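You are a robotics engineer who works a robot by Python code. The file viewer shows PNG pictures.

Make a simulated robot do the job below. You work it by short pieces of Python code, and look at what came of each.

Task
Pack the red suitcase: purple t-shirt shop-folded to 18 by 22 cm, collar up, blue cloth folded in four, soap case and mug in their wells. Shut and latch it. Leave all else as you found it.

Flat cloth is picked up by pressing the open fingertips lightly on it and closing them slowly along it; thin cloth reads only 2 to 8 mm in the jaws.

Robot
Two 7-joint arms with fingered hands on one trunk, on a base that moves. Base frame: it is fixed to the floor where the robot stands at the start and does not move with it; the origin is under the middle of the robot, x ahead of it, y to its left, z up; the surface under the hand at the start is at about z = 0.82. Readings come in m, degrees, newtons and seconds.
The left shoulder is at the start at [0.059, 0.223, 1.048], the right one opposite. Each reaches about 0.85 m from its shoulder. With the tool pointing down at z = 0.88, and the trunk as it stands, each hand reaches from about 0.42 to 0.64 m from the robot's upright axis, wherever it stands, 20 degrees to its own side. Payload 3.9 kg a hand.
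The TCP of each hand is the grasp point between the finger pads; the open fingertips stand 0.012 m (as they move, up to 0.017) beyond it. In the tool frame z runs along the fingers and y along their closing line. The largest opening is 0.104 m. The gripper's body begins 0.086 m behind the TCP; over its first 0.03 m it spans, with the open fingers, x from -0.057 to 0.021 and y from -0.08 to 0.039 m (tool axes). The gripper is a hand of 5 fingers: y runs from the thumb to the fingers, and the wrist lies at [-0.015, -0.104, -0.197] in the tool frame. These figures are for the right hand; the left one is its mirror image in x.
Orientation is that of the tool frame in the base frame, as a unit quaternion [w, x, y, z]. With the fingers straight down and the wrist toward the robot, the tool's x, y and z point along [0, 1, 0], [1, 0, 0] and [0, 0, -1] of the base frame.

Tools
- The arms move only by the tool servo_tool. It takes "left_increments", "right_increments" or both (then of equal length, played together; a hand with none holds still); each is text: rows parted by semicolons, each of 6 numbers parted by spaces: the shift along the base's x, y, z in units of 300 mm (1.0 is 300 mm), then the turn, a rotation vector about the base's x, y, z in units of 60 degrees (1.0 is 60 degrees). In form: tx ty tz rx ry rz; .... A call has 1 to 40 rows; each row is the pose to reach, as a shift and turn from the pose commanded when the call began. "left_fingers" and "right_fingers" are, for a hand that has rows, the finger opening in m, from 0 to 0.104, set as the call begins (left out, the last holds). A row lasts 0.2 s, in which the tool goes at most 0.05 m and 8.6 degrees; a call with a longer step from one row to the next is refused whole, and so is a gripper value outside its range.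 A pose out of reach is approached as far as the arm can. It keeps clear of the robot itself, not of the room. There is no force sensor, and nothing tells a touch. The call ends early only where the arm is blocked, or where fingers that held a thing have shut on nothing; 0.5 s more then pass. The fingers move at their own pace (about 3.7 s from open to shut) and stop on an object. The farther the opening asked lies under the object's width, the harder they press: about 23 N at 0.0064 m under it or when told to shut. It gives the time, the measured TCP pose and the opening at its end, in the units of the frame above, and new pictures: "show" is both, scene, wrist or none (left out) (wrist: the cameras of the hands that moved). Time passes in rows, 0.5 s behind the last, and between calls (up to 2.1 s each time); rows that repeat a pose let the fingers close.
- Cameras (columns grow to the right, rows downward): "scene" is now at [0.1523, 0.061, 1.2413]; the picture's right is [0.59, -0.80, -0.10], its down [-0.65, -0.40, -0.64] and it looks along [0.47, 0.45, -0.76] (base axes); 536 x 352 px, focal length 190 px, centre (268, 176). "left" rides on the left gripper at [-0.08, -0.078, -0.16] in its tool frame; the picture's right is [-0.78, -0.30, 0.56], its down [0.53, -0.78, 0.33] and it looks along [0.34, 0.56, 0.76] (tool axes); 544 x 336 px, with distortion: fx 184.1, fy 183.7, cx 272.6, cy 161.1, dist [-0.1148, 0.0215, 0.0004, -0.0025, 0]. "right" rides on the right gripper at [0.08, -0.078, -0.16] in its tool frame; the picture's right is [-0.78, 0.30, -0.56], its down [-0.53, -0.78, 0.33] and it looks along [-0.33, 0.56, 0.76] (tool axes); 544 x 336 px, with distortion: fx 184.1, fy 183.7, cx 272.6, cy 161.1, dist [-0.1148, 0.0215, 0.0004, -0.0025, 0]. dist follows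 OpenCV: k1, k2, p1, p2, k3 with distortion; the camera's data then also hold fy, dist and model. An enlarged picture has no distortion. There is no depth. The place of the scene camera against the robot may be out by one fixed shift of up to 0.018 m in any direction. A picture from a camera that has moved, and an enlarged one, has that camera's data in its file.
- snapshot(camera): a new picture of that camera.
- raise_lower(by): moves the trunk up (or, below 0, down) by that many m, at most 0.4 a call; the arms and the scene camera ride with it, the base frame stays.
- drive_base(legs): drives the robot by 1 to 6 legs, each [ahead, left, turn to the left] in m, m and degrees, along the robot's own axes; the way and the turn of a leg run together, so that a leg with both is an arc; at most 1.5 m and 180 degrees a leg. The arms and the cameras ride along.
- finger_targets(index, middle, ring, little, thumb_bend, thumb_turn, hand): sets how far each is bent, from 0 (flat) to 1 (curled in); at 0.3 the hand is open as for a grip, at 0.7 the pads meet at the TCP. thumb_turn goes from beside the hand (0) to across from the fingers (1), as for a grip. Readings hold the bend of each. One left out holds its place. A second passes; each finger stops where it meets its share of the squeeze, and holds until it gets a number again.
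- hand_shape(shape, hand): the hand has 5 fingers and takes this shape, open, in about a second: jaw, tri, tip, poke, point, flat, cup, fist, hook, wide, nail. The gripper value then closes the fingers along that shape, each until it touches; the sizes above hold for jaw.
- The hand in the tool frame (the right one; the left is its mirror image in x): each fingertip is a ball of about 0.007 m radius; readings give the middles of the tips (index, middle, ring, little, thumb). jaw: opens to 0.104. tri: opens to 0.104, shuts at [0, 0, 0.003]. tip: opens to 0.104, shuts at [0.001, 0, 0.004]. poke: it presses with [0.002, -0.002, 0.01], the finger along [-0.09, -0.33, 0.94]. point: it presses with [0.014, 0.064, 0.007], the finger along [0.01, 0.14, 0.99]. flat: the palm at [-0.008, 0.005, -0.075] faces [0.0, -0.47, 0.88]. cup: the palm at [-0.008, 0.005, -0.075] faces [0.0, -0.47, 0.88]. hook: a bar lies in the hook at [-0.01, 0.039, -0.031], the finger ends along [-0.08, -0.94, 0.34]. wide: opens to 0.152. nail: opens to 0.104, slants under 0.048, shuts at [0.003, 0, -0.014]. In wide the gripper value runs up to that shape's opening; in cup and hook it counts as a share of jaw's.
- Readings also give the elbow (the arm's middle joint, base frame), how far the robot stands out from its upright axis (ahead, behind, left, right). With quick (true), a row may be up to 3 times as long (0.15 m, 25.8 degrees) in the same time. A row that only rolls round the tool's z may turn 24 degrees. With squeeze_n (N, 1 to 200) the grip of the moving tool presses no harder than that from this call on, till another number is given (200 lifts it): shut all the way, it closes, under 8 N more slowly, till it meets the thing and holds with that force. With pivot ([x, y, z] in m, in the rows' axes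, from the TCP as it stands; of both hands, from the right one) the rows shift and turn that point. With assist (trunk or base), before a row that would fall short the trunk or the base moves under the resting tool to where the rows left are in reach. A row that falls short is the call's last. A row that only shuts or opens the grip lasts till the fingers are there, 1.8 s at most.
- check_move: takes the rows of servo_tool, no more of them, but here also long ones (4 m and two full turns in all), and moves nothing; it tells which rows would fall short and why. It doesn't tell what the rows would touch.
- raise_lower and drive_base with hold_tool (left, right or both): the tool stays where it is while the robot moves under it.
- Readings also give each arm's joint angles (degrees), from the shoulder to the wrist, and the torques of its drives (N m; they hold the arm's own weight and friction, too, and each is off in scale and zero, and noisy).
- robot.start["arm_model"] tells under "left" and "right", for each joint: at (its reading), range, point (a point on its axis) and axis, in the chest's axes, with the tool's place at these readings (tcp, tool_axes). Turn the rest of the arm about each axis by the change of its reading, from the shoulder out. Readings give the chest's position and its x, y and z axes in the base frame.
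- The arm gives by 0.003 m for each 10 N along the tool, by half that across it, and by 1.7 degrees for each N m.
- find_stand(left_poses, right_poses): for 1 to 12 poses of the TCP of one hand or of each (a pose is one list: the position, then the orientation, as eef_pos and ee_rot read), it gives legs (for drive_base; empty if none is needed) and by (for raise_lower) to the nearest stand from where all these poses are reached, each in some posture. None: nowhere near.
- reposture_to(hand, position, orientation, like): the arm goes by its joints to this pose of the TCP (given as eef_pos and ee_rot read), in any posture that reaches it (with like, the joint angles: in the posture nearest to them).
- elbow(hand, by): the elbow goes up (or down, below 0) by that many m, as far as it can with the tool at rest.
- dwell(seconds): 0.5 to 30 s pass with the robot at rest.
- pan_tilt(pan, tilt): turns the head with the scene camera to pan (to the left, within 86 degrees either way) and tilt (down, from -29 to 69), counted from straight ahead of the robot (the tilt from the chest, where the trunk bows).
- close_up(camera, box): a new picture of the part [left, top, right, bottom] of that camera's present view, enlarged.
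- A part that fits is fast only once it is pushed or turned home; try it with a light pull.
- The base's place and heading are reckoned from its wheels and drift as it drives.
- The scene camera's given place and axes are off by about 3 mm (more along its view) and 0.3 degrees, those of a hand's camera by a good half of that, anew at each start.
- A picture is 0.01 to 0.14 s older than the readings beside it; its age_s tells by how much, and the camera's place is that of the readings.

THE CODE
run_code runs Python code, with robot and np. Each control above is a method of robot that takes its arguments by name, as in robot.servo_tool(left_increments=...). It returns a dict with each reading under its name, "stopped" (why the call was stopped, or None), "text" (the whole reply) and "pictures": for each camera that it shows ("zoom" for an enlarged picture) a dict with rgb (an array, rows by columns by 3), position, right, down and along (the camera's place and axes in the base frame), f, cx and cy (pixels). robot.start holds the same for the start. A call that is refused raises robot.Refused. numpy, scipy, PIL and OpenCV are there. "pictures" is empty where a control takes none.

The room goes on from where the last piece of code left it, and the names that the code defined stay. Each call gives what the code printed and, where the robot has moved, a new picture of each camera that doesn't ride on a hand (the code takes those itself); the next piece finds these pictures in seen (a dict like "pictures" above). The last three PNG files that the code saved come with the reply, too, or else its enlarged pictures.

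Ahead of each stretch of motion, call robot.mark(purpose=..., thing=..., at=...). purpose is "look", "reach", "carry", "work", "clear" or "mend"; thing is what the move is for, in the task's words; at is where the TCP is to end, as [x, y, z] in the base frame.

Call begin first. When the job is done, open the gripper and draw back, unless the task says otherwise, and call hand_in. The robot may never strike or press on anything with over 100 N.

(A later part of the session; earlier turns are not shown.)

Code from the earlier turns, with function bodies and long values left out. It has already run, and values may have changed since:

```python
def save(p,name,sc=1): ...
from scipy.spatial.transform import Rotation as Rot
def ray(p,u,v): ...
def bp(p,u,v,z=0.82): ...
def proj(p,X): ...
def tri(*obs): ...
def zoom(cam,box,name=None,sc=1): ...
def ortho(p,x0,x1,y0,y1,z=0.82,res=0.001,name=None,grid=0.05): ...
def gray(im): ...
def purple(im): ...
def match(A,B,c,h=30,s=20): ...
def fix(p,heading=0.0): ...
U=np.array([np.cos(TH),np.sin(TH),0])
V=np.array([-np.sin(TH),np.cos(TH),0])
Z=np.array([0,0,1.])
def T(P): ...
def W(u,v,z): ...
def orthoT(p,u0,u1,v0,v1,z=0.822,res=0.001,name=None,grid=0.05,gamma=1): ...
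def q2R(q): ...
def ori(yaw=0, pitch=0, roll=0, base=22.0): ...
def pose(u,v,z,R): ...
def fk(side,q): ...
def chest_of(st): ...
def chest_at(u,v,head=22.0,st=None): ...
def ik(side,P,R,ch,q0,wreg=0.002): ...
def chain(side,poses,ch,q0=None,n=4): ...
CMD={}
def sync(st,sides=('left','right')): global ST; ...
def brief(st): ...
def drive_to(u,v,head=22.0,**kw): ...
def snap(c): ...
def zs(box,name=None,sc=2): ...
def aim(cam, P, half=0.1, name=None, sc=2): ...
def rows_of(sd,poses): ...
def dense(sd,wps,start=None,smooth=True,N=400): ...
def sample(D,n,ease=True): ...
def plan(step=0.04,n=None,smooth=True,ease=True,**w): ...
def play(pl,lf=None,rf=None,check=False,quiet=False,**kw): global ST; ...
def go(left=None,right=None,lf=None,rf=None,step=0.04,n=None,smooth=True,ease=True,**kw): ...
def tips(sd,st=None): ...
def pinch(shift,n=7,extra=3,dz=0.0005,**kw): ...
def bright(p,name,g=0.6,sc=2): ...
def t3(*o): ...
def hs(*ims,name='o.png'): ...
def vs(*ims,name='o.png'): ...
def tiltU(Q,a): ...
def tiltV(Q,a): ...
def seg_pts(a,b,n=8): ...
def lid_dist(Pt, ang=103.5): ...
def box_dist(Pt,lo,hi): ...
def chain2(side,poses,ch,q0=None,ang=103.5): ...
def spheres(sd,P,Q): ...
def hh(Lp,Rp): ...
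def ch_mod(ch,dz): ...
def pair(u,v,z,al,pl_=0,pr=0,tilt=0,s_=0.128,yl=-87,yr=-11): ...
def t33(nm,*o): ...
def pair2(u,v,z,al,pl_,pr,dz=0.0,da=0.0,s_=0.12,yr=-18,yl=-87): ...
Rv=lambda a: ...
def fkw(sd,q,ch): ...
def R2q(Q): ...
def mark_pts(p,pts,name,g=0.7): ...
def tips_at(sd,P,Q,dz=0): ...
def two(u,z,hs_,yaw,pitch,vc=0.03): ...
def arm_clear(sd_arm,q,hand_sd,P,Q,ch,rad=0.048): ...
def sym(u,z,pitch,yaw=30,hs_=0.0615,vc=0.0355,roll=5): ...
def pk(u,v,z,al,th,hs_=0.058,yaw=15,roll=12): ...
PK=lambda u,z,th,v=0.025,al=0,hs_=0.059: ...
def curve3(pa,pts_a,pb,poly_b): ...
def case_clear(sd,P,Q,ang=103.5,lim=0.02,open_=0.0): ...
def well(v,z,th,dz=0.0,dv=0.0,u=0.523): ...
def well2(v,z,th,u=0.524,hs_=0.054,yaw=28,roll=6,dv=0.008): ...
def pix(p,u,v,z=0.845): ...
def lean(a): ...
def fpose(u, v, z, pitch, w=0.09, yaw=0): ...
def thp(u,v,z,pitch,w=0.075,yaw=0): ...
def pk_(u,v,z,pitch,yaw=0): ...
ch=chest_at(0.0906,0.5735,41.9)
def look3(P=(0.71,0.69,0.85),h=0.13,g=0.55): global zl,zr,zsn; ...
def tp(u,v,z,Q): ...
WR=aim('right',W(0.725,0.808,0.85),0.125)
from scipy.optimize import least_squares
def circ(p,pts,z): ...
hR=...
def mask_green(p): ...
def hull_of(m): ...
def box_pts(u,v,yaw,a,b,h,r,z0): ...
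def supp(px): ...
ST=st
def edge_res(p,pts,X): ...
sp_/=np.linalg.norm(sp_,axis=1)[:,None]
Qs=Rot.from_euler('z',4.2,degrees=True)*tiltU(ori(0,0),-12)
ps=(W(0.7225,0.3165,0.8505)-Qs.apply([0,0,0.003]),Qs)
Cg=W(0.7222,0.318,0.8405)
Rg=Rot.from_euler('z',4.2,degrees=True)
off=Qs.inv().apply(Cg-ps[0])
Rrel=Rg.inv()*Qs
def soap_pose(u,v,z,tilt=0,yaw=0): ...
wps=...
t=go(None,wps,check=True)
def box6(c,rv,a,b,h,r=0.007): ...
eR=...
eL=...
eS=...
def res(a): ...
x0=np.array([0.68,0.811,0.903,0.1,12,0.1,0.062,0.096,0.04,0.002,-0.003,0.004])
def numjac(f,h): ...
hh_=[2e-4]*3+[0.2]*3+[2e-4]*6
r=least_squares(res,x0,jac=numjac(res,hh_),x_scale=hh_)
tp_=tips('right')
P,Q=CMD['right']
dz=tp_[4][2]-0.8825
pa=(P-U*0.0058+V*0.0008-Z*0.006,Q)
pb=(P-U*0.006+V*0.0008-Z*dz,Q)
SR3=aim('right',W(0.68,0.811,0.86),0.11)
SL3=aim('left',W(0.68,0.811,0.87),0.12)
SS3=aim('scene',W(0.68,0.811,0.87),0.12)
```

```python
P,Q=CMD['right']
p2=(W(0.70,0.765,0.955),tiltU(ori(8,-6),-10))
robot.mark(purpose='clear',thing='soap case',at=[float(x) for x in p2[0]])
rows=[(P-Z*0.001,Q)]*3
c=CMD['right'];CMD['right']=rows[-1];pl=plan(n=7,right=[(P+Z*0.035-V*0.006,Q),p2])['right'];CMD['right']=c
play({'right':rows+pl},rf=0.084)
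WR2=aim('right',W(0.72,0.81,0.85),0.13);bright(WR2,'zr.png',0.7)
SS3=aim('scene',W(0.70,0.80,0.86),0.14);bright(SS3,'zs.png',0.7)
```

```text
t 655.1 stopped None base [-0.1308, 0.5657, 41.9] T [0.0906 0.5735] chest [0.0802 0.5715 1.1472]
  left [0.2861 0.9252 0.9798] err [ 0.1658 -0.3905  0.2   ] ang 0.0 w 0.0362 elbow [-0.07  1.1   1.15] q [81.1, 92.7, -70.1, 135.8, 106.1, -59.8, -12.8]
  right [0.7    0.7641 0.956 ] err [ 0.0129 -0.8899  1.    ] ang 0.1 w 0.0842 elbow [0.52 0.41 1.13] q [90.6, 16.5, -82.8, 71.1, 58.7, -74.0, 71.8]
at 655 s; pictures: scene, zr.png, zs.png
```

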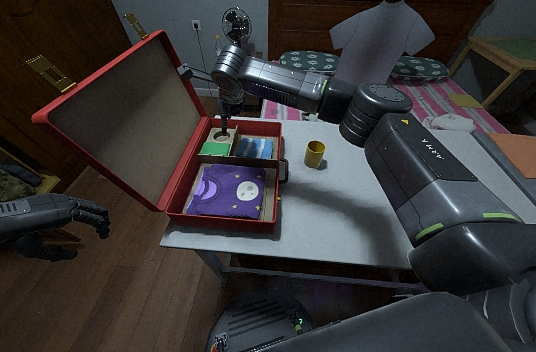

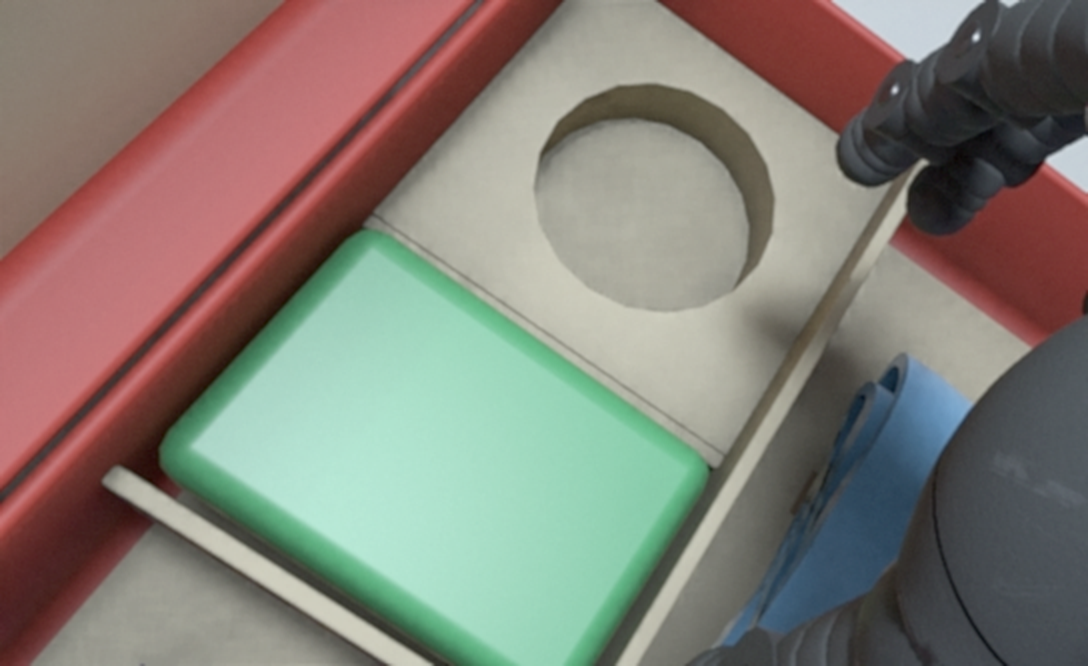

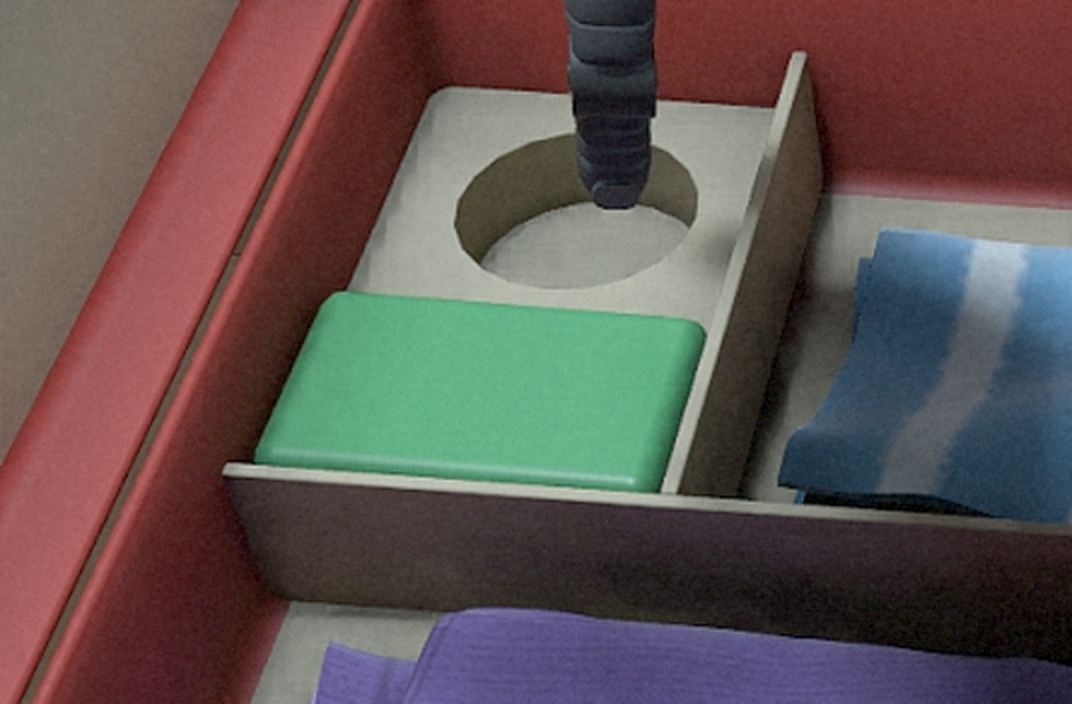

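```python
h2=[(534,188),(541,150),(556,122),(590,97),(620,85),(660,84),(700,93),(735,117),(760,153),(773,195),(772,228),(760,260),(738,288),(705,306),(665,311),(625,303),(585,283),(556,255),(540,222)]
for z in (0.847,0.850,0.853,0.856): print(z,circ(WR,hR,z),circ(WR2,h2,z))
print('blk', t3((WR,419,157),(WR2,365,223)))
for yaw,pitch,tl in [(45,0,0),(35,0,0),(40,0,-5)]:
    Q=tiltU(ori(yaw,pitch),tl)
    pl_=(W(0.763,0.811,0.892),Q)
    print(yaw,pitch,tl,case_clear('right',*pl_,open_=0.07))
    chain2('right',[(W(0.6875,0.4595,0.887),Q),(W(0.72,0.65,1.0),Q),(W(0.763,0.811,0.97),Q),pl_],ch)
```

```text
0.847 (array([0.7663, 0.8136, 0.0328]), np.float64(0.0008)) (array([0.7653, 0.8104, 0.0329]), np.float64(0.0006))
0.85 (array([0.764 , 0.8117, 0.0324]), np.float64(0.0008)) (array([0.7639, 0.8104, 0.0325]), np.float64(0.0006))
0.853 (array([0.7617, 0.8098, 0.032 ]), np.float64(0.0008)) (array([0.7624, 0.8103, 0.0322]), np.float64(0.0006))
0.856 (array([0.7594, 0.808 , 0.0315]), np.float64(0.0008)) (array([0.761 , 0.8102, 0.0318]), np.float64(0.0006))
[0.7115 0.8616 0.8517] [0.0004 0.0004]
blk [0.3369 1.0654 0.8517]
45 0 0 {'far': (-0.013, 1), 'back': (0.013, 2), 'lid': (0.015, 2)}
right [0.688 0.46  0.887] q [ 80.  67. -84. 100.  77. -48.  11.] err 0.000 0.0 elbow [0.43 0.15 1.11] lid 0.52 case 0.28 table 0.26
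right [0.72 0.65 1.  ] q [ 95.  36. -83.  81.  76. -63.  23.] err 0.000 0.0 elbow [0.51 0.3  1.16] lid 0.36 case 0.30 table 0.33
right [0.763 0.811 0.97 ] q [ 93.   0. -82.  31.  79. -57.   7.] err 0.000 0.0 elbow [0.49 0.5  1.15] lid 0.20 case 0.26 table 0.33
right [0.763 0.811 0.892] q [ 86.  -1. -84.  29.  77. -50.   6.] err 0.000 0.0 elbow [0.49 0.51 1.11] lid 0.18 case 0.19 table 0.27
35 0 0 {'far': (-0.011, 1), 'back': (0.019, 2), 'lid': (0.024, 2)}
right [0.688 0.46  0.887] q [ 83.  67. -87. 104.  67. -50.  29.] err 0.000 0.0 elbow [0.43 0.15 1.12] lid 0.51 case 0.27 table 0.26
right [0.72 0.65 1.  ] q [ 96.  35. -85.  84.  70. -66.  37.] err 0.000 0.0 elbow [0.51 0.31 1.16] lid 0.35 case 0.30 table 0.33
right [0.763 0.811 0.97 ] q [ 94.  -0. -84.  34.  72. -59.  23.] err 0.000 0.0 elbow [0.49 0.5  1.15] lid 0.19 case 0.26 table 0.33
right [0.763 0.811 0.892] q [ 87.  -1. -87.  32.  70. -52.  24.] err 0.000 0.0 elbow [0.49 0.51 1.11] lid 0.17 case 0.19 table 0.27
40 0 -5 {'far': (-0.012, 1), 'back': (0.02, 2), 'lid': (0.023, 2)}
right [0.688 0.46  0.887] q [ 79.  69. -85. 102.  76. -43.  18.] err 0.000 0.0 elbow [0.42 0.14 1.11] lid 0.53 case 0.28 table 0.26
right [0.72 0.65 1.  ] q [ 95.  39. -84.  85.  74. -60.  31.] err 0.000 0.0 elbow [0.51 0.29 1.15] lid 0.37 case 0.29 table 0.33
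right [0.763 0.811 0.97 ] q [ 93.   5. -83.  40.  76. -54.  19.] err 0.000 0.0 elbow [0.5  0.48 1.14] lid 0.21 case 0.25 table 0.32
right [0.763 0.811 0.892] q [ 86.   4. -85.  38.  73. -47.  19.] err 0.000 0.0 elbow [0.5  0.48 1.1 ] lid 0.19 case 0.18 table 0.26
at 655 s; pictures: none, as the robot has not moved
```

```python
Qm=ori(48,0)
pm=(W(0.6877,0.4597,0.8865),Qm)
robot.mark(purpose='reach',thing='mug',at=[float(x) for x in pm[0]])
wps=[(W(0.695,0.60,0.965),tiltU(ori(32,-2),-4)),(W(0.688,0.475,0.945),Qm),(pm[0]+Z*0.028,Qm),pm]
t=go(None,wps,check=True)
if 'every row' in t:
    go(None,wps,n=15)
    MR2=aim('right',W(0.6875,0.4595,0.88),0.09);bright(MR2,'zr.png',0.7)
    for z in (0.9005,): print(T(CMD['right'][0]))
```

```text
every row is in reach
t 659.1 stopped None base [-0.1308, 0.5657, 41.9] T [0.0906 0.5735] chest [0.0794 0.5694 1.1489]
  left [0.2858 0.9238 0.9804] err [-0.1732 -1.7635  0.8   ] ang 0.1 w 0.0362 elbow [-0.07  1.1   1.15] q [80.9, 92.7, -70.4, 135.7, 105.9, -59.5, -13.0]
  right [0.6873 0.459  0.8871] err [-0.425  -0.7379  0.6   ] ang 0.3 w 0.0842 elbow [0.43 0.15 1.11] q [79.2, 67.3, -82.9, 99.1, 80.7, -48.1, 5.2]
[0.6877 0.4597 0.8865]
at 659 s; pictures: scene, zr.png
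```

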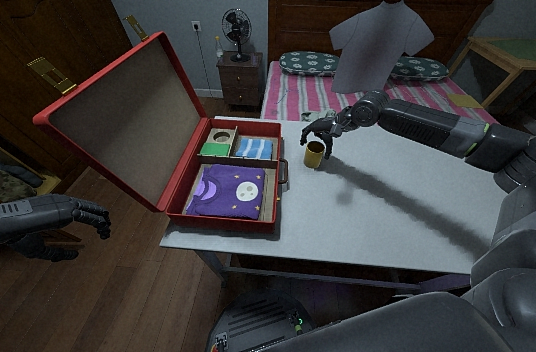

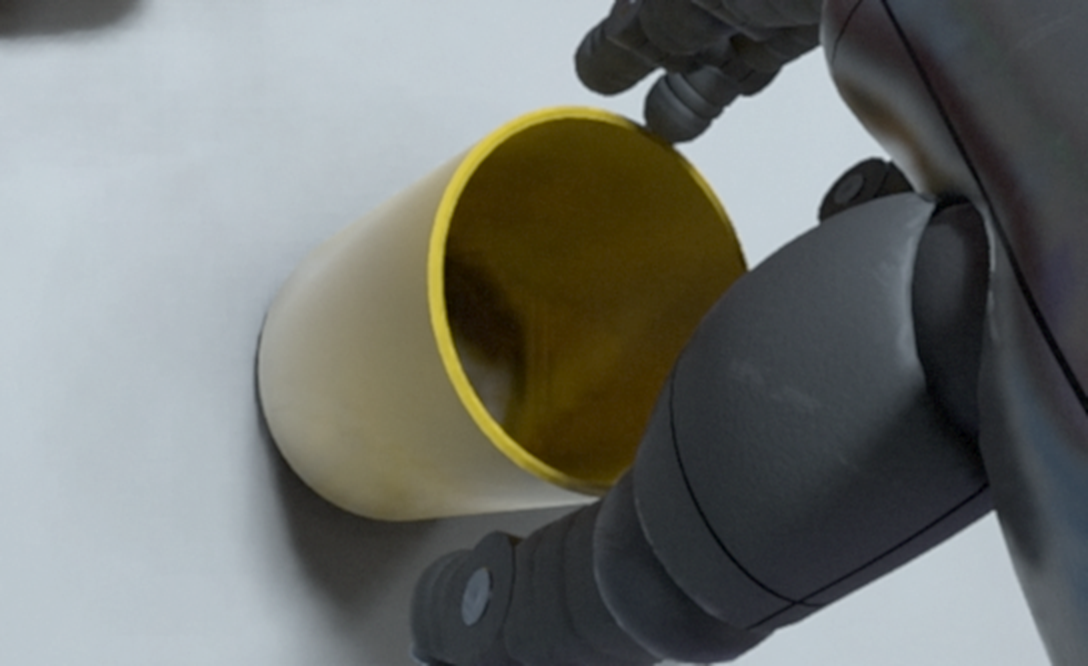

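```python
print(circ(MR2,[(427,280),(436,215),(470,150),(520,115),(565,106),(620,115),(690,162),(735,230),(440,358),(480,425),(540,478)],0.9005),circ(MR2,[(268,310),(258,370),(270,430),(310,487),(360,515),(400,521)],0.821))
play({'right':[pm]*6},rf=0.05)
print(tips('right'))
pf=(W(0.763,0.8104,0.892),Qm)
robot.mark(purpose='carry',thing='mug',at=[float(x) for x in pf[0]])
wps=[(W(0.689,0.463,0.94),Qm),(W(0.70,0.52,0.995),Qm),(W(0.735,0.68,1.0),Qm),(W(0.760,0.795,0.975),Qm),(W(0.763,0.8104,0.945),Qm)]
t=go(None,wps,check=True)
if 'every row' in t and ST['right_width']>0.04:
    go(None,wps,n=19)
    MR3=aim('right',W(0.763,0.81,0.89),0.10);bright(MR3,'zr.png',0.7)
    ML3=aim('left',W(0.763,0.81,0.895),0.11);bright(ML3,'zl.png',0.7)
    MS3=aim('scene',W(0.763,0.81,0.90),0.12);bright(MS3,'zs.png',0.7)
```

```text
(array([0.6867, 0.4603, 0.0311]), np.float64(0.0003)) (array([0.6888, 0.4604, 0.0313]), np.float64(0.0))
t 661.2 stopped None base [-0.1308, 0.5657, 41.9] T [0.0906 0.5735] chest [0.0795 0.5694 1.1489]
  left [0.2858 0.9238 0.9804] err [-0.1732 -1.7635  0.8   ] ang 0.1 w 0.0362 elbow [-0.07  1.1   1.15] q [80.9, 92.7, -70.4, 135.7, 105.9, -59.5, -13.0]
  right [0.6873 0.4591 0.8869] err [-0.3876 -0.6452  0.4   ] ang 0.3 w 0.0538 elbow [0.43 0.15 1.11] q [79.2, 67.2, -82.9, 99.0, 80.7, -48.1, 5.2]
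[[0.7048 0.4917 0.8831]
 [0.7178 0.479  0.8826]
 [0.703  0.4385 0.9521]
 [0.7108 0.43   0.9563]
 [0.6629 0.433  0.8848]]
every row is in reach
t 666.2 stopped None base [-0.1308, 0.5657, 41.9] T [0.0906 0.5735] chest [0.0804 0.5718 1.1474]
  left [0.2862 0.9251 0.9799] err [ 0.221  -0.5207  0.3   ] ang 0.0 w 0.0362 elbow [-0.07  1.1   1.15] q [81.1, 92.7, -70.1, 135.9, 106.0, -59.8, -12.7]
  right [0.7638 0.8093 0.9454] err [ 0.7892 -1.0896  0.4   ] ang 0.1 w 0.0538 elbow [0.5  0.5  1.13] q [90.2, 1.4, -78.8, 32.6, 76.8, -56.1, 3.3]
at 666 s; pictures: scene, zr.png, zl.png, zs.png
```

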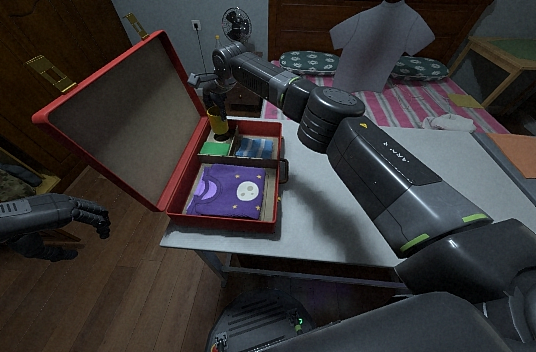

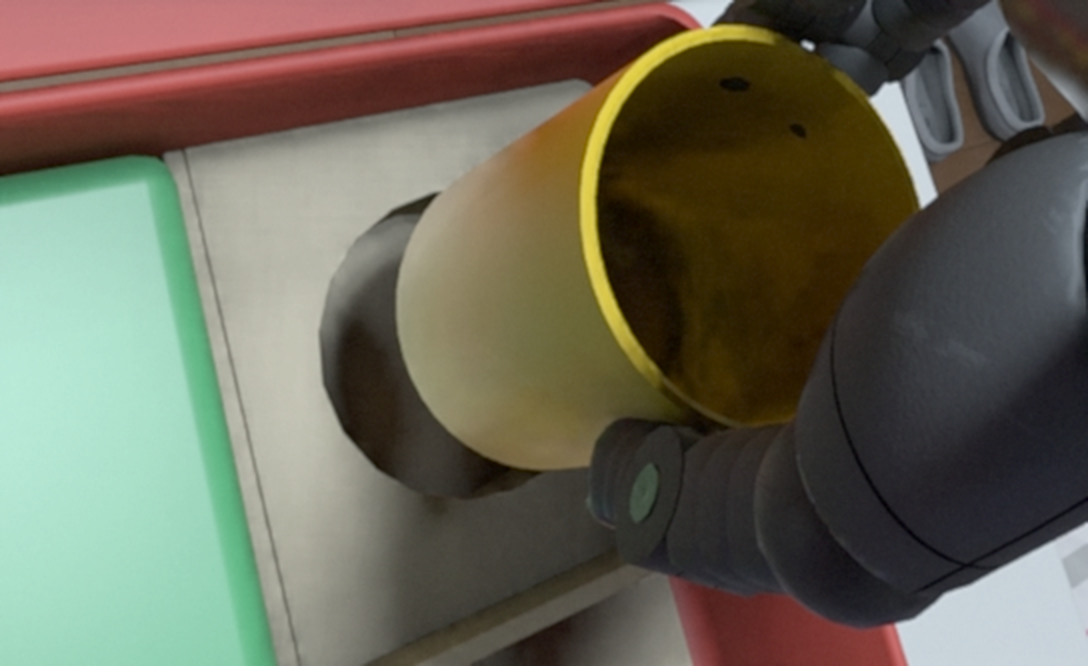

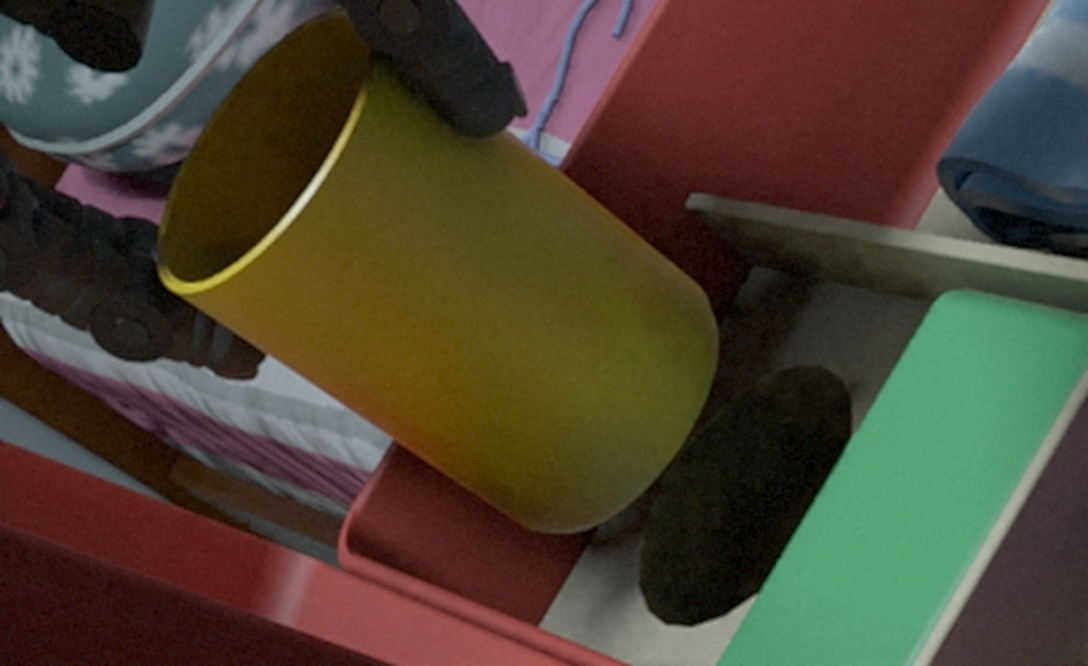

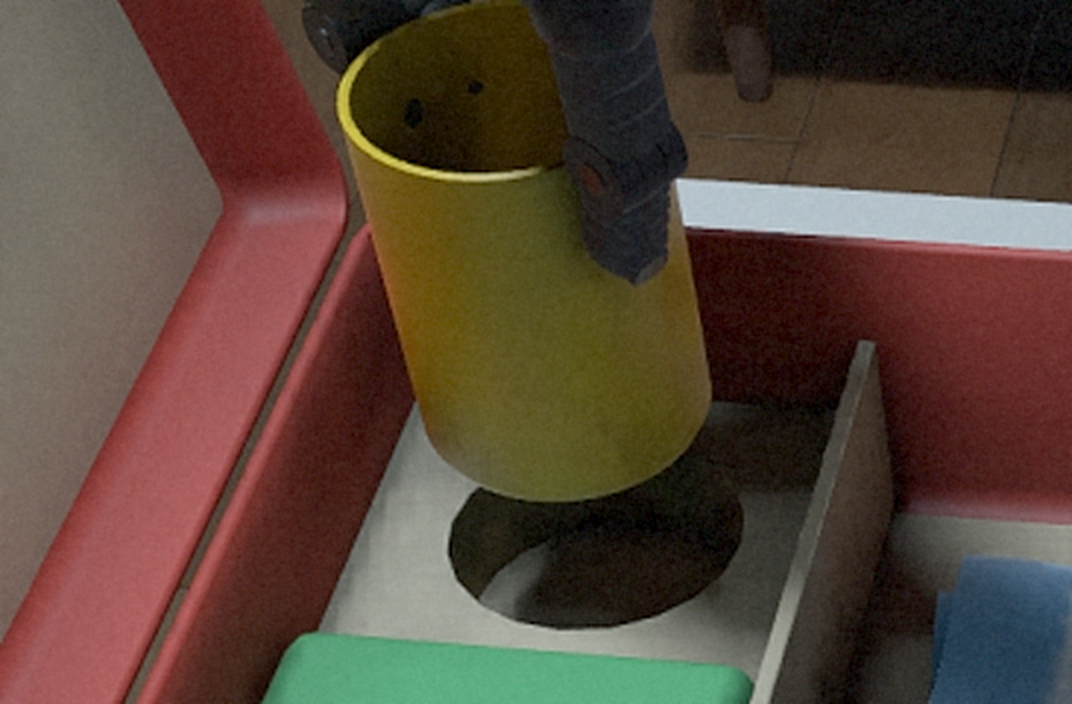

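```python
def circf(p,pts,z,r0):
    X=np.array([T(bp(p,x/2,y/2,z))[:2] for x,y in pts])
    r=least_squares(lambda a:np.linalg.norm(X-a,axis=1)-r0,[0.763,0.81]);return r.x.round(4),np.abs(r.fun).max().round(4)
bR=[(410,240),(396,300),(402,355),(430,410),(475,452),(520,468),(550,470)];holeR=[(425,196),(392,212),(358,240),(335,277),(319,340),(323,385),(343,430),(378,468),(420,493),(465,499),(510,489)]
print('R foot',circ(MR3,bR,0.8795),circf(MR3,bR,0.8795,0.0305),'hole',circ(MR3,holeR,0.852),circf(MR3,holeR,0.852,0.0323))
print('R top',circ(MR3,[(579,200),(592,135),(630,68),(680,33),(730,24),(800,42),(865,95),(908,170),(590,280),(625,352),(670,398)],0.959))
bS=[(428,437),(450,468),(500,494),(560,502),(620,491),(675,461),(705,422),(711,395)];holeS=[(447,547),(453,518),(478,489),(456,575),(482,605),(520,623),(565,629),(625,622),(680,600),(718,575),(740,545),(744,518),(735,490)]
print('S foot',circ(MS3,bS,0.8795+0.004),'hole',circ(MS3,holeS,0.856))
print('S top',circ(MS3,[(335,97),(345,70),(380,38),(440,8),(345,130),(385,163),(440,179),(490,182),(540,175)],0.963))
bL=[(715,320),(718,360),(705,410),(675,457),(640,495),(600,523),(565,533),(535,529)];holeL=[(810,365),(835,375),(851,405),(760,380),(720,408),(680,455),(645,520),(639,575),(650,610),(670,623),(700,622),(730,610)]
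print('L foot',circ(ML3,bL,0.8795-0.004),'hole',circ(ML3,holeL,0.848))
```

```text
R foot (array([0.7672, 0.8121, 0.0309]), np.float64(0.0001)) (array([0.7668, 0.8119]), np.float64(0.0002)) hole (array([0.7619, 0.8109, 0.032 ]), np.float64(0.0002)) (array([0.7622, 0.8109]), np.float64(0.0003))
R top (array([0.7654, 0.8124, 0.0312]), np.float64(0.0003))
S foot (array([0.7666, 0.808 , 0.0297]), np.float64(0.0004)) hole (array([0.7608, 0.8057, 0.0318]), np.float64(0.001))
S top (array([0.7642, 0.8062, 0.0317]), np.float64(0.0004))
L foot (array([0.7682, 0.8127, 0.0289]), np.float64(0.001)) hole (array([0.7628, 0.8117, 0.0321]), np.float64(0.0007))
at 666 s; pictures: none, as the robot has not moved
```

```python
P,Q=CMD['right'];Q2=tiltV(Q,1.0)
p1=(P-U*0.0037-V*0.0013-Z*0.0215,Q2)
go(None,[(P-U*0.003-V*0.001-Z*0.008,Q2),p1],n=4)
MR3=aim('right',W(0.763,0.81,0.86),0.065);bright(MR3,'zr.png',0.7)
ML3=aim('left',W(0.763,0.81,0.86),0.07);bright(ML3,'zl.png',0.55)
MS3=aim('scene',W(0.763,0.81,0.865),0.07);bright(MS3,'zs.png',0.6)
```

```text
t 667.3 stopped None base [-0.1308, 0.5657, 41.9] T [0.0906 0.5735] chest [0.0803 0.5719 1.148 ]
  left [0.2862 0.9252 0.9797] err [ 0.296  -0.3353  0.1   ] ang 0.0 w 0.0362 elbow [-0.07  1.1   1.15] q [81.0, 92.7, -70.2, 135.9, 105.9, -59.7, -12.7]
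  right [0.7592 0.8091 0.924 ] err [-0.1167  0.0221  0.5   ] ang 0.2 w 0.0538 elbow [0.5  0.5  1.12] q [88.8, 1.9, -81.1, 33.2, 78.8, -54.2, 3.8]
at 667 s; pictures: scene, zr.png, zl.png, zs.png
```

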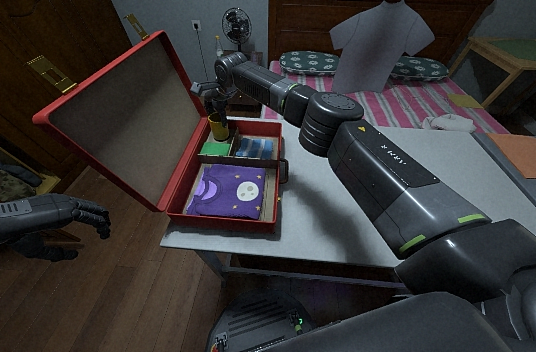

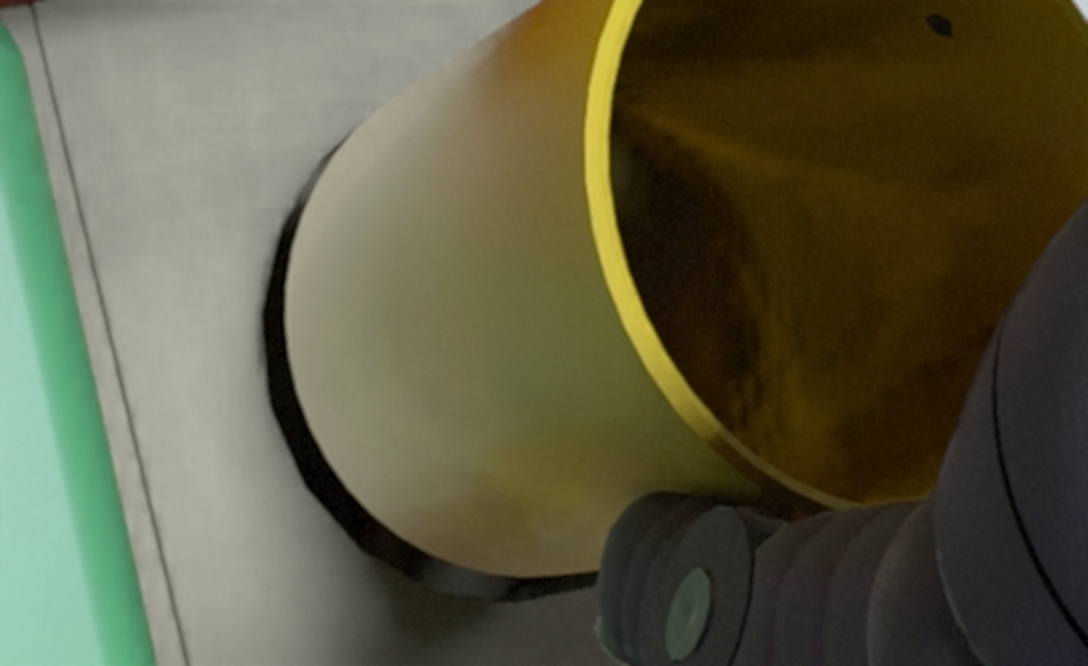

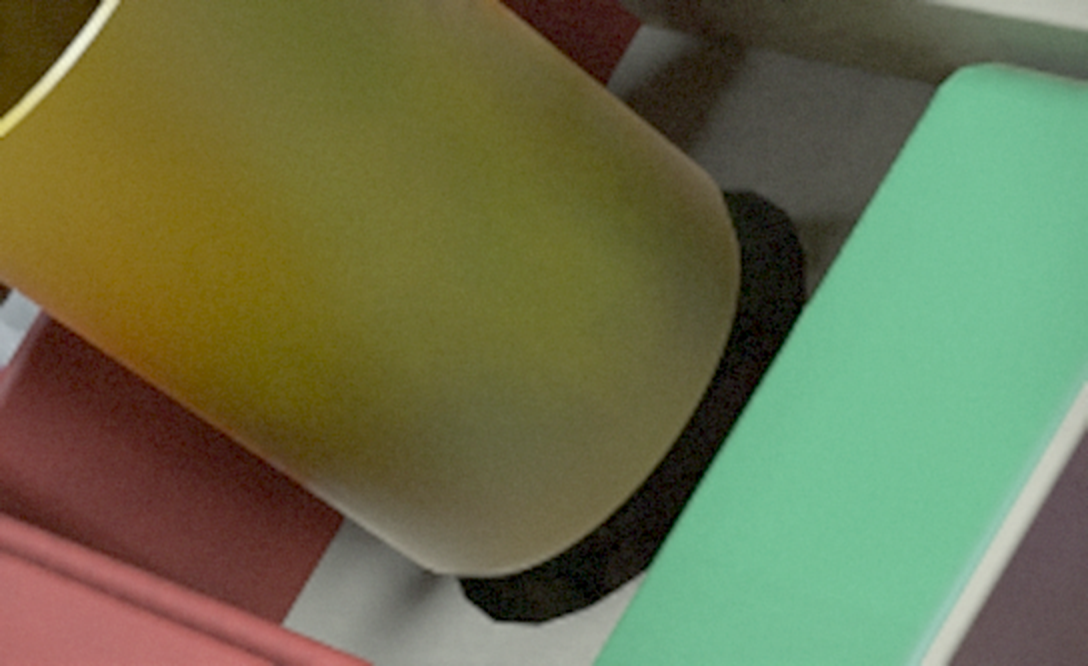

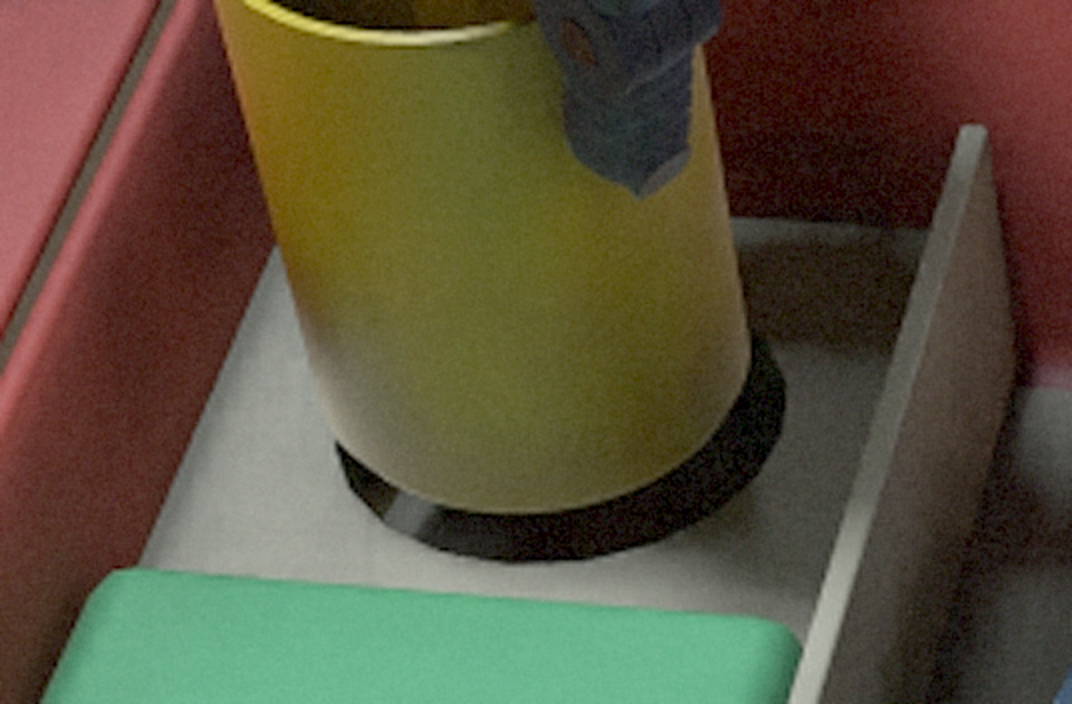

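```python
bR=[(335,152),(305,205),(288,265),(285,320),(297,390),(330,460),(380,520),(440,558),(520,577),(580,574)];holeR=[(330,153),(285,225),(264,310),(268,390),(305,485),(365,552),(430,585),(505,601),(590,586)]
f=circf(MR3,bR,0.858,0.0305);h=circf(MR3,holeR,0.852,0.0323);print(f,h)
d=h[0]-f[0];print(d)
if np.linalg.norm(d)<0.003:
    P,Q=CMD['right'];sh=U*d[0]*0.7+V*d[1]*0.7
    pf=(P+sh-Z*0.0315,Q)
    go(None,[(P+sh-Z*0.006,Q),pf],n=7)
    print(ST['right_joint torques'],tips('right'))
    MR3=aim('right',W(0.763,0.81,0.87),0.085);bright(MR3,'zr.png',0.7)
    ML3=aim('left',W(0.763,0.81,0.875),0.09);bright(ML3,'zl.png',0.55)
    MS3=aim('scene',W(0.763,0.81,0.875),0.09);bright(MS3,'zs.png',0.6)
```

```text
(array([0.761 , 0.8121]), np.float64(0.0008)) (array([0.7619, 0.8109]), np.float64(0.0002))
[ 0.0009 -0.0012]
t 669.0 stopped None base [-0.1308, 0.5657, 41.9] T [0.0906 0.5735] chest [0.0802 0.5719 1.1481]
  left [0.2862 0.9253 0.9798] err [ 0.2032 -0.2978  0.2   ] ang 0.0 w 0.0362 elbow [-0.07  1.1   1.15] q [81.0, 92.7, -70.2, 135.9, 105.9, -59.7, -12.7]
  right [0.7602 0.8083 0.8925] err [0.3088 0.0042 0.5   ] ang 0.2 w 0.0538 elbow [0.49 0.5  1.11] q [85.8, 1.1, -80.8, 31.2, 77.9, -51.5, 2.3]
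[21.89, 0.43, 3.53, 0.9, -0.21, 0.79, -0.14] [[0.7778 0.8392 0.8884]
 [0.7892 0.829  0.8877]
 [0.7774 0.7883 0.9574]
 [0.7845 0.779  0.9615]
 [0.7375 0.782  0.8902]]
at 669 s; pictures: scene, zr.png, zl.png, zs.png
```

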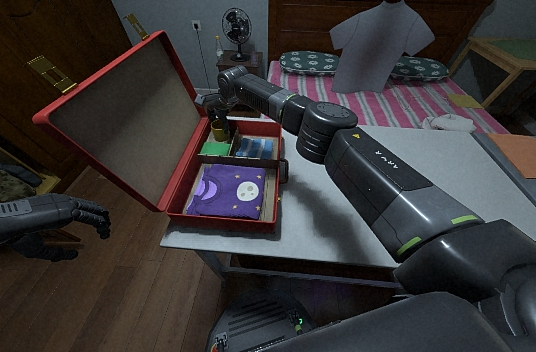

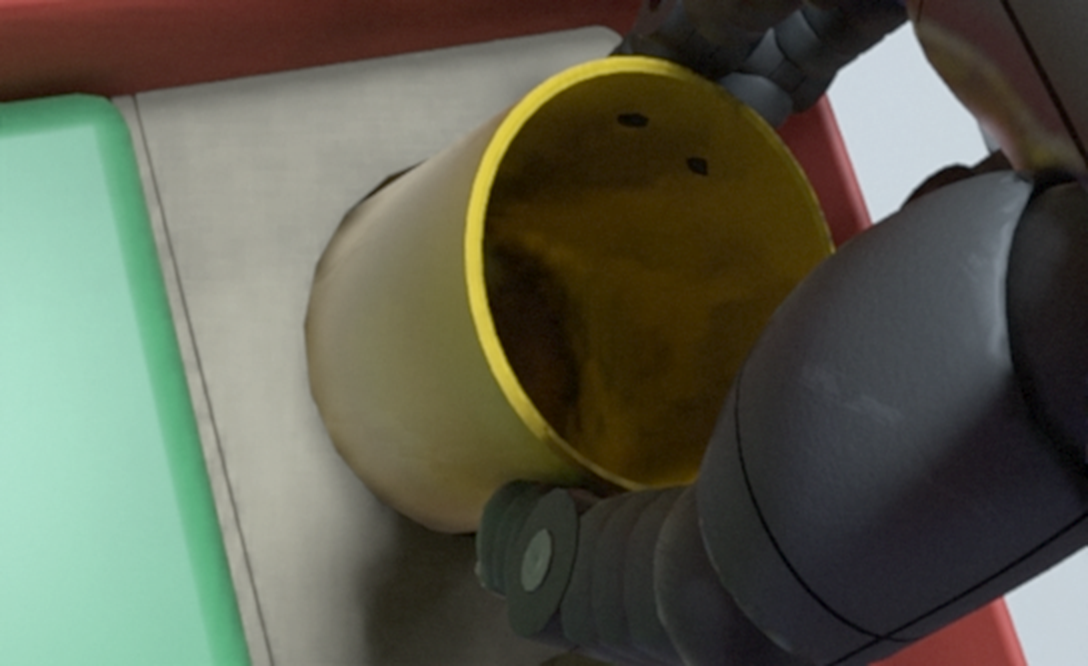

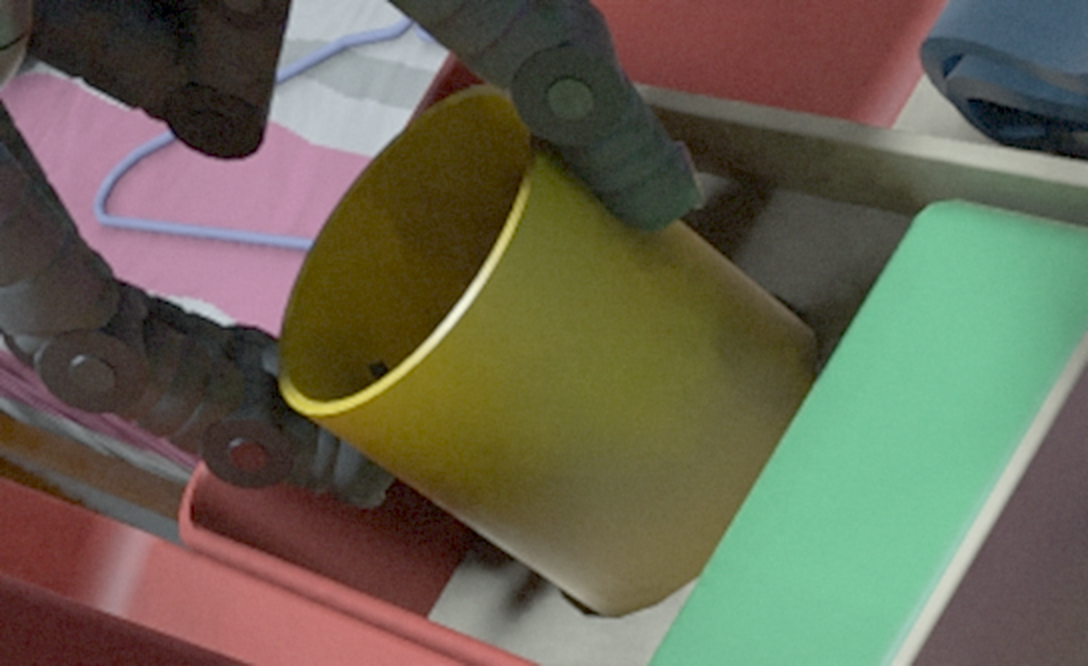

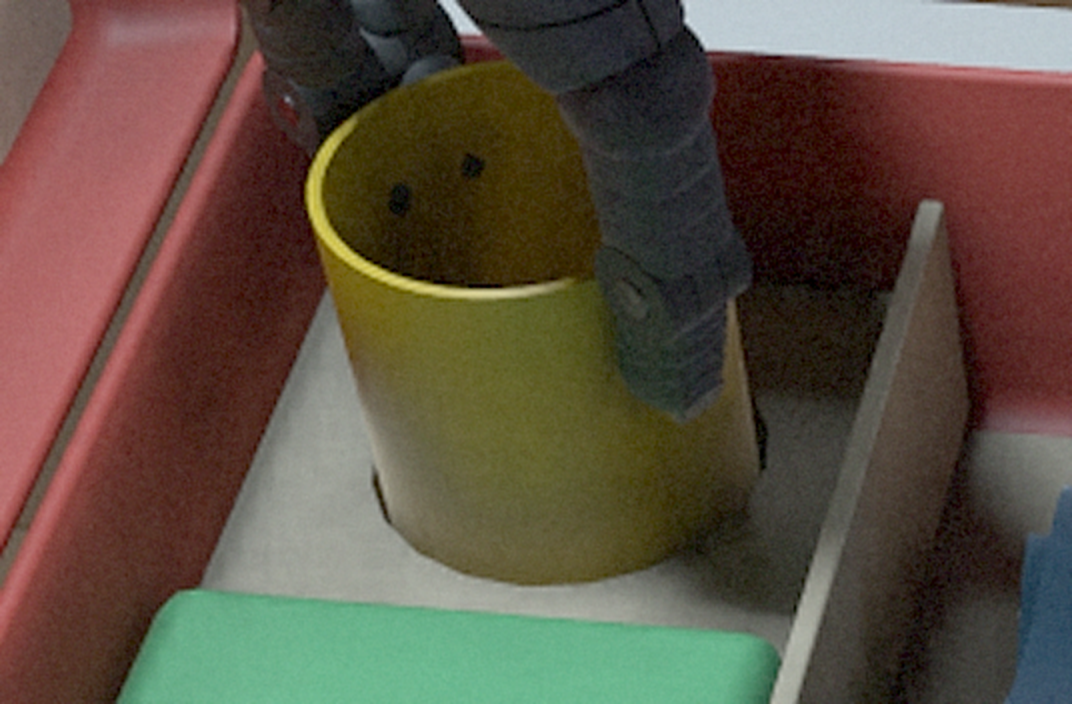

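```python
P,Q=CMD['right']
p2=(W(0.725,0.745,0.995),ori(48,5))
robot.mark(purpose='clear',thing='mug',at=[float(x) for x in p2[0]])
rows=[(P-Z*0.001,Q)]*3
c=CMD['right'];CMD['right']=rows[-1];pl=plan(n=8,right=[(P+Z*0.02,Q),(P+Z*0.05-V*0.005-U*0.003,Q),p2])['right'];CMD['right']=c
play({'right':rows+pl},rf=0.07)
PRa=snap('right');bright(PRa,'prw.png',0.7)
PSa=aim('scene',W(0.60,0.74,0.87),0.33);bright(PSa,'zs.png',0.7)
PLa=snap('left');bright(PLa,'plw.png',0.7)
```

```text
t 671.6 stopped None base [-0.1308, 0.5657, 41.9] T [0.0906 0.5735] chest [0.0801 0.5707 1.1474]
  left [0.286  0.9249 0.98  ] err [ 0.0534 -0.6687  0.4   ] ang 0.0 w 0.0362 elbow [-0.07  1.1   1.15] q [81.1, 92.8, -70.1, 135.8, 106.2, -59.8, -12.9]
  right [0.7248 0.7438 0.9956] err [-0.174  -1.1611  0.6   ] ang 0.1 w 0.0691 elbow [0.52 0.37 1.15] q [93.4, 24.0, -82.6, 71.8, 71.9, -57.7, 23.7]
at 672 s; pictures: scene, prw.png, zs.png, plw.png
```

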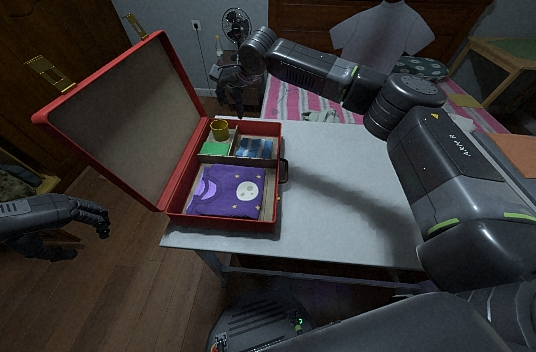

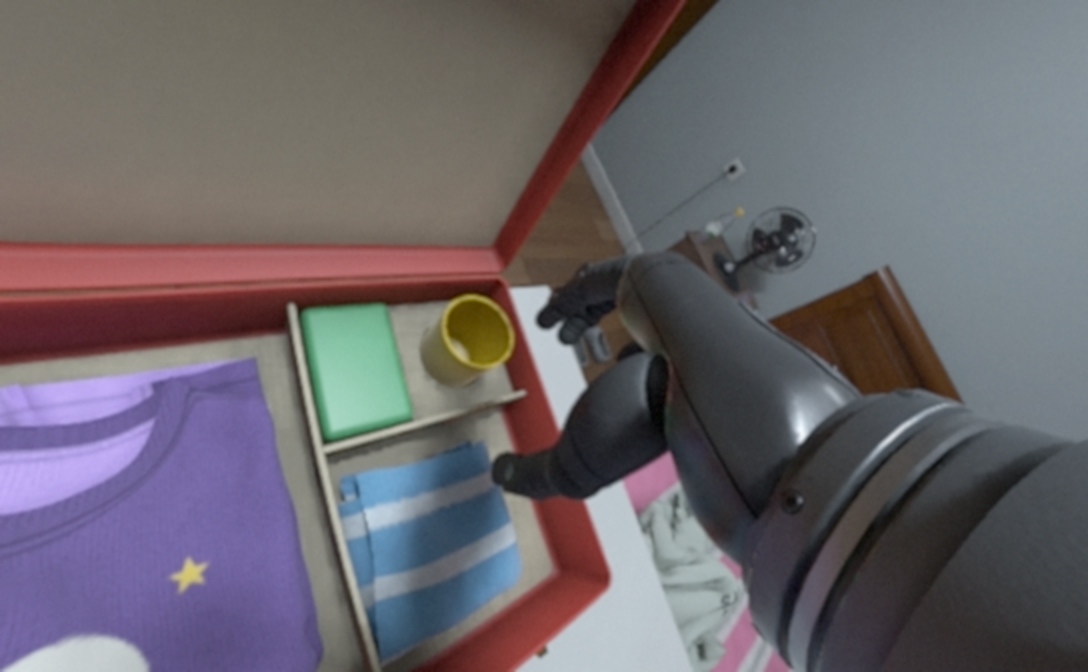

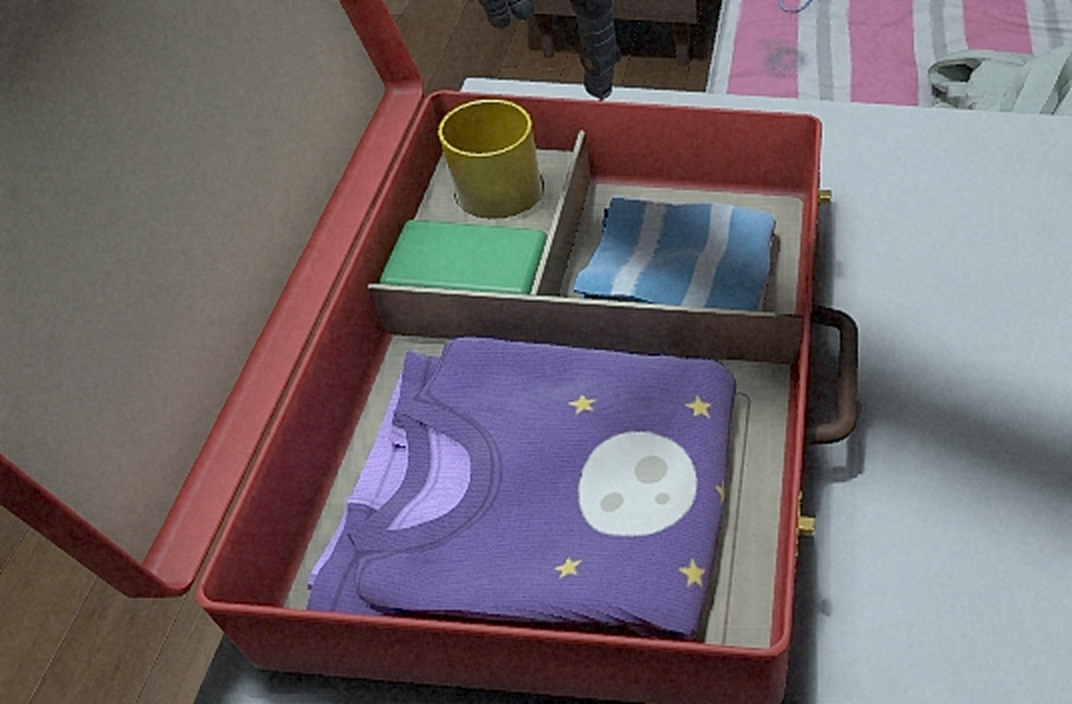

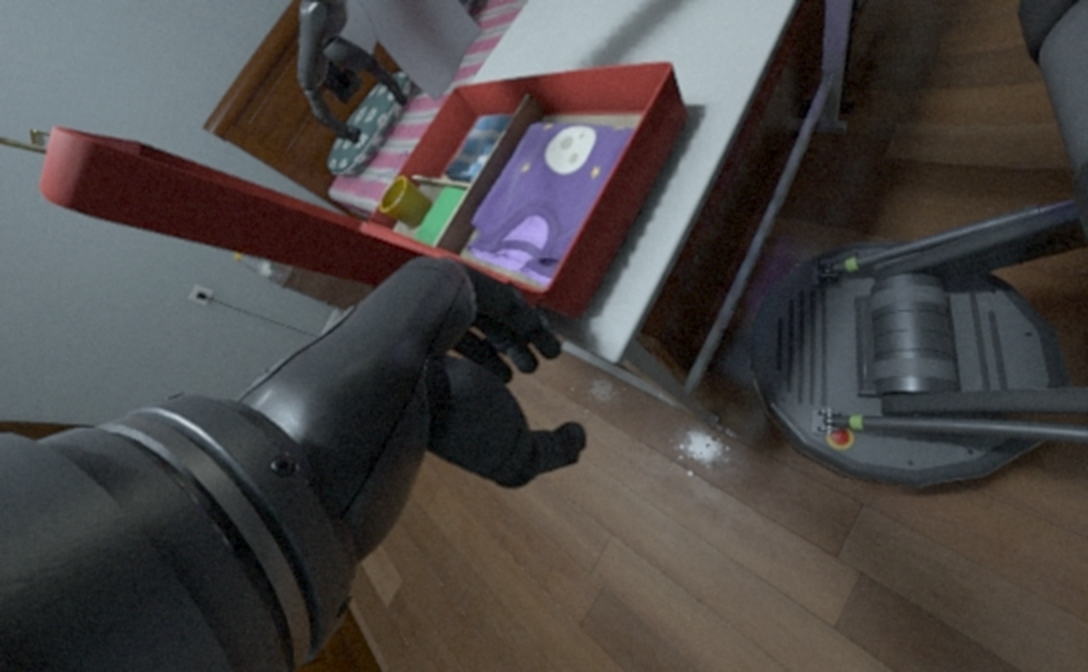

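```python
H1=aim('scene',W(0.475,0.965,1.19),0.075);bright(H1,'h1.png',0.6)
H1L=zoom('left',[0,40,100,130],None,2);bright(H1L,'h1l.png',0.6)
H2=aim('scene',W(0.74,0.965,1.19),0.075);bright(H2,'h2.png',0.6)
```

```text
at 672 s; pictures: h1.png, h1l.png, h2.png
```

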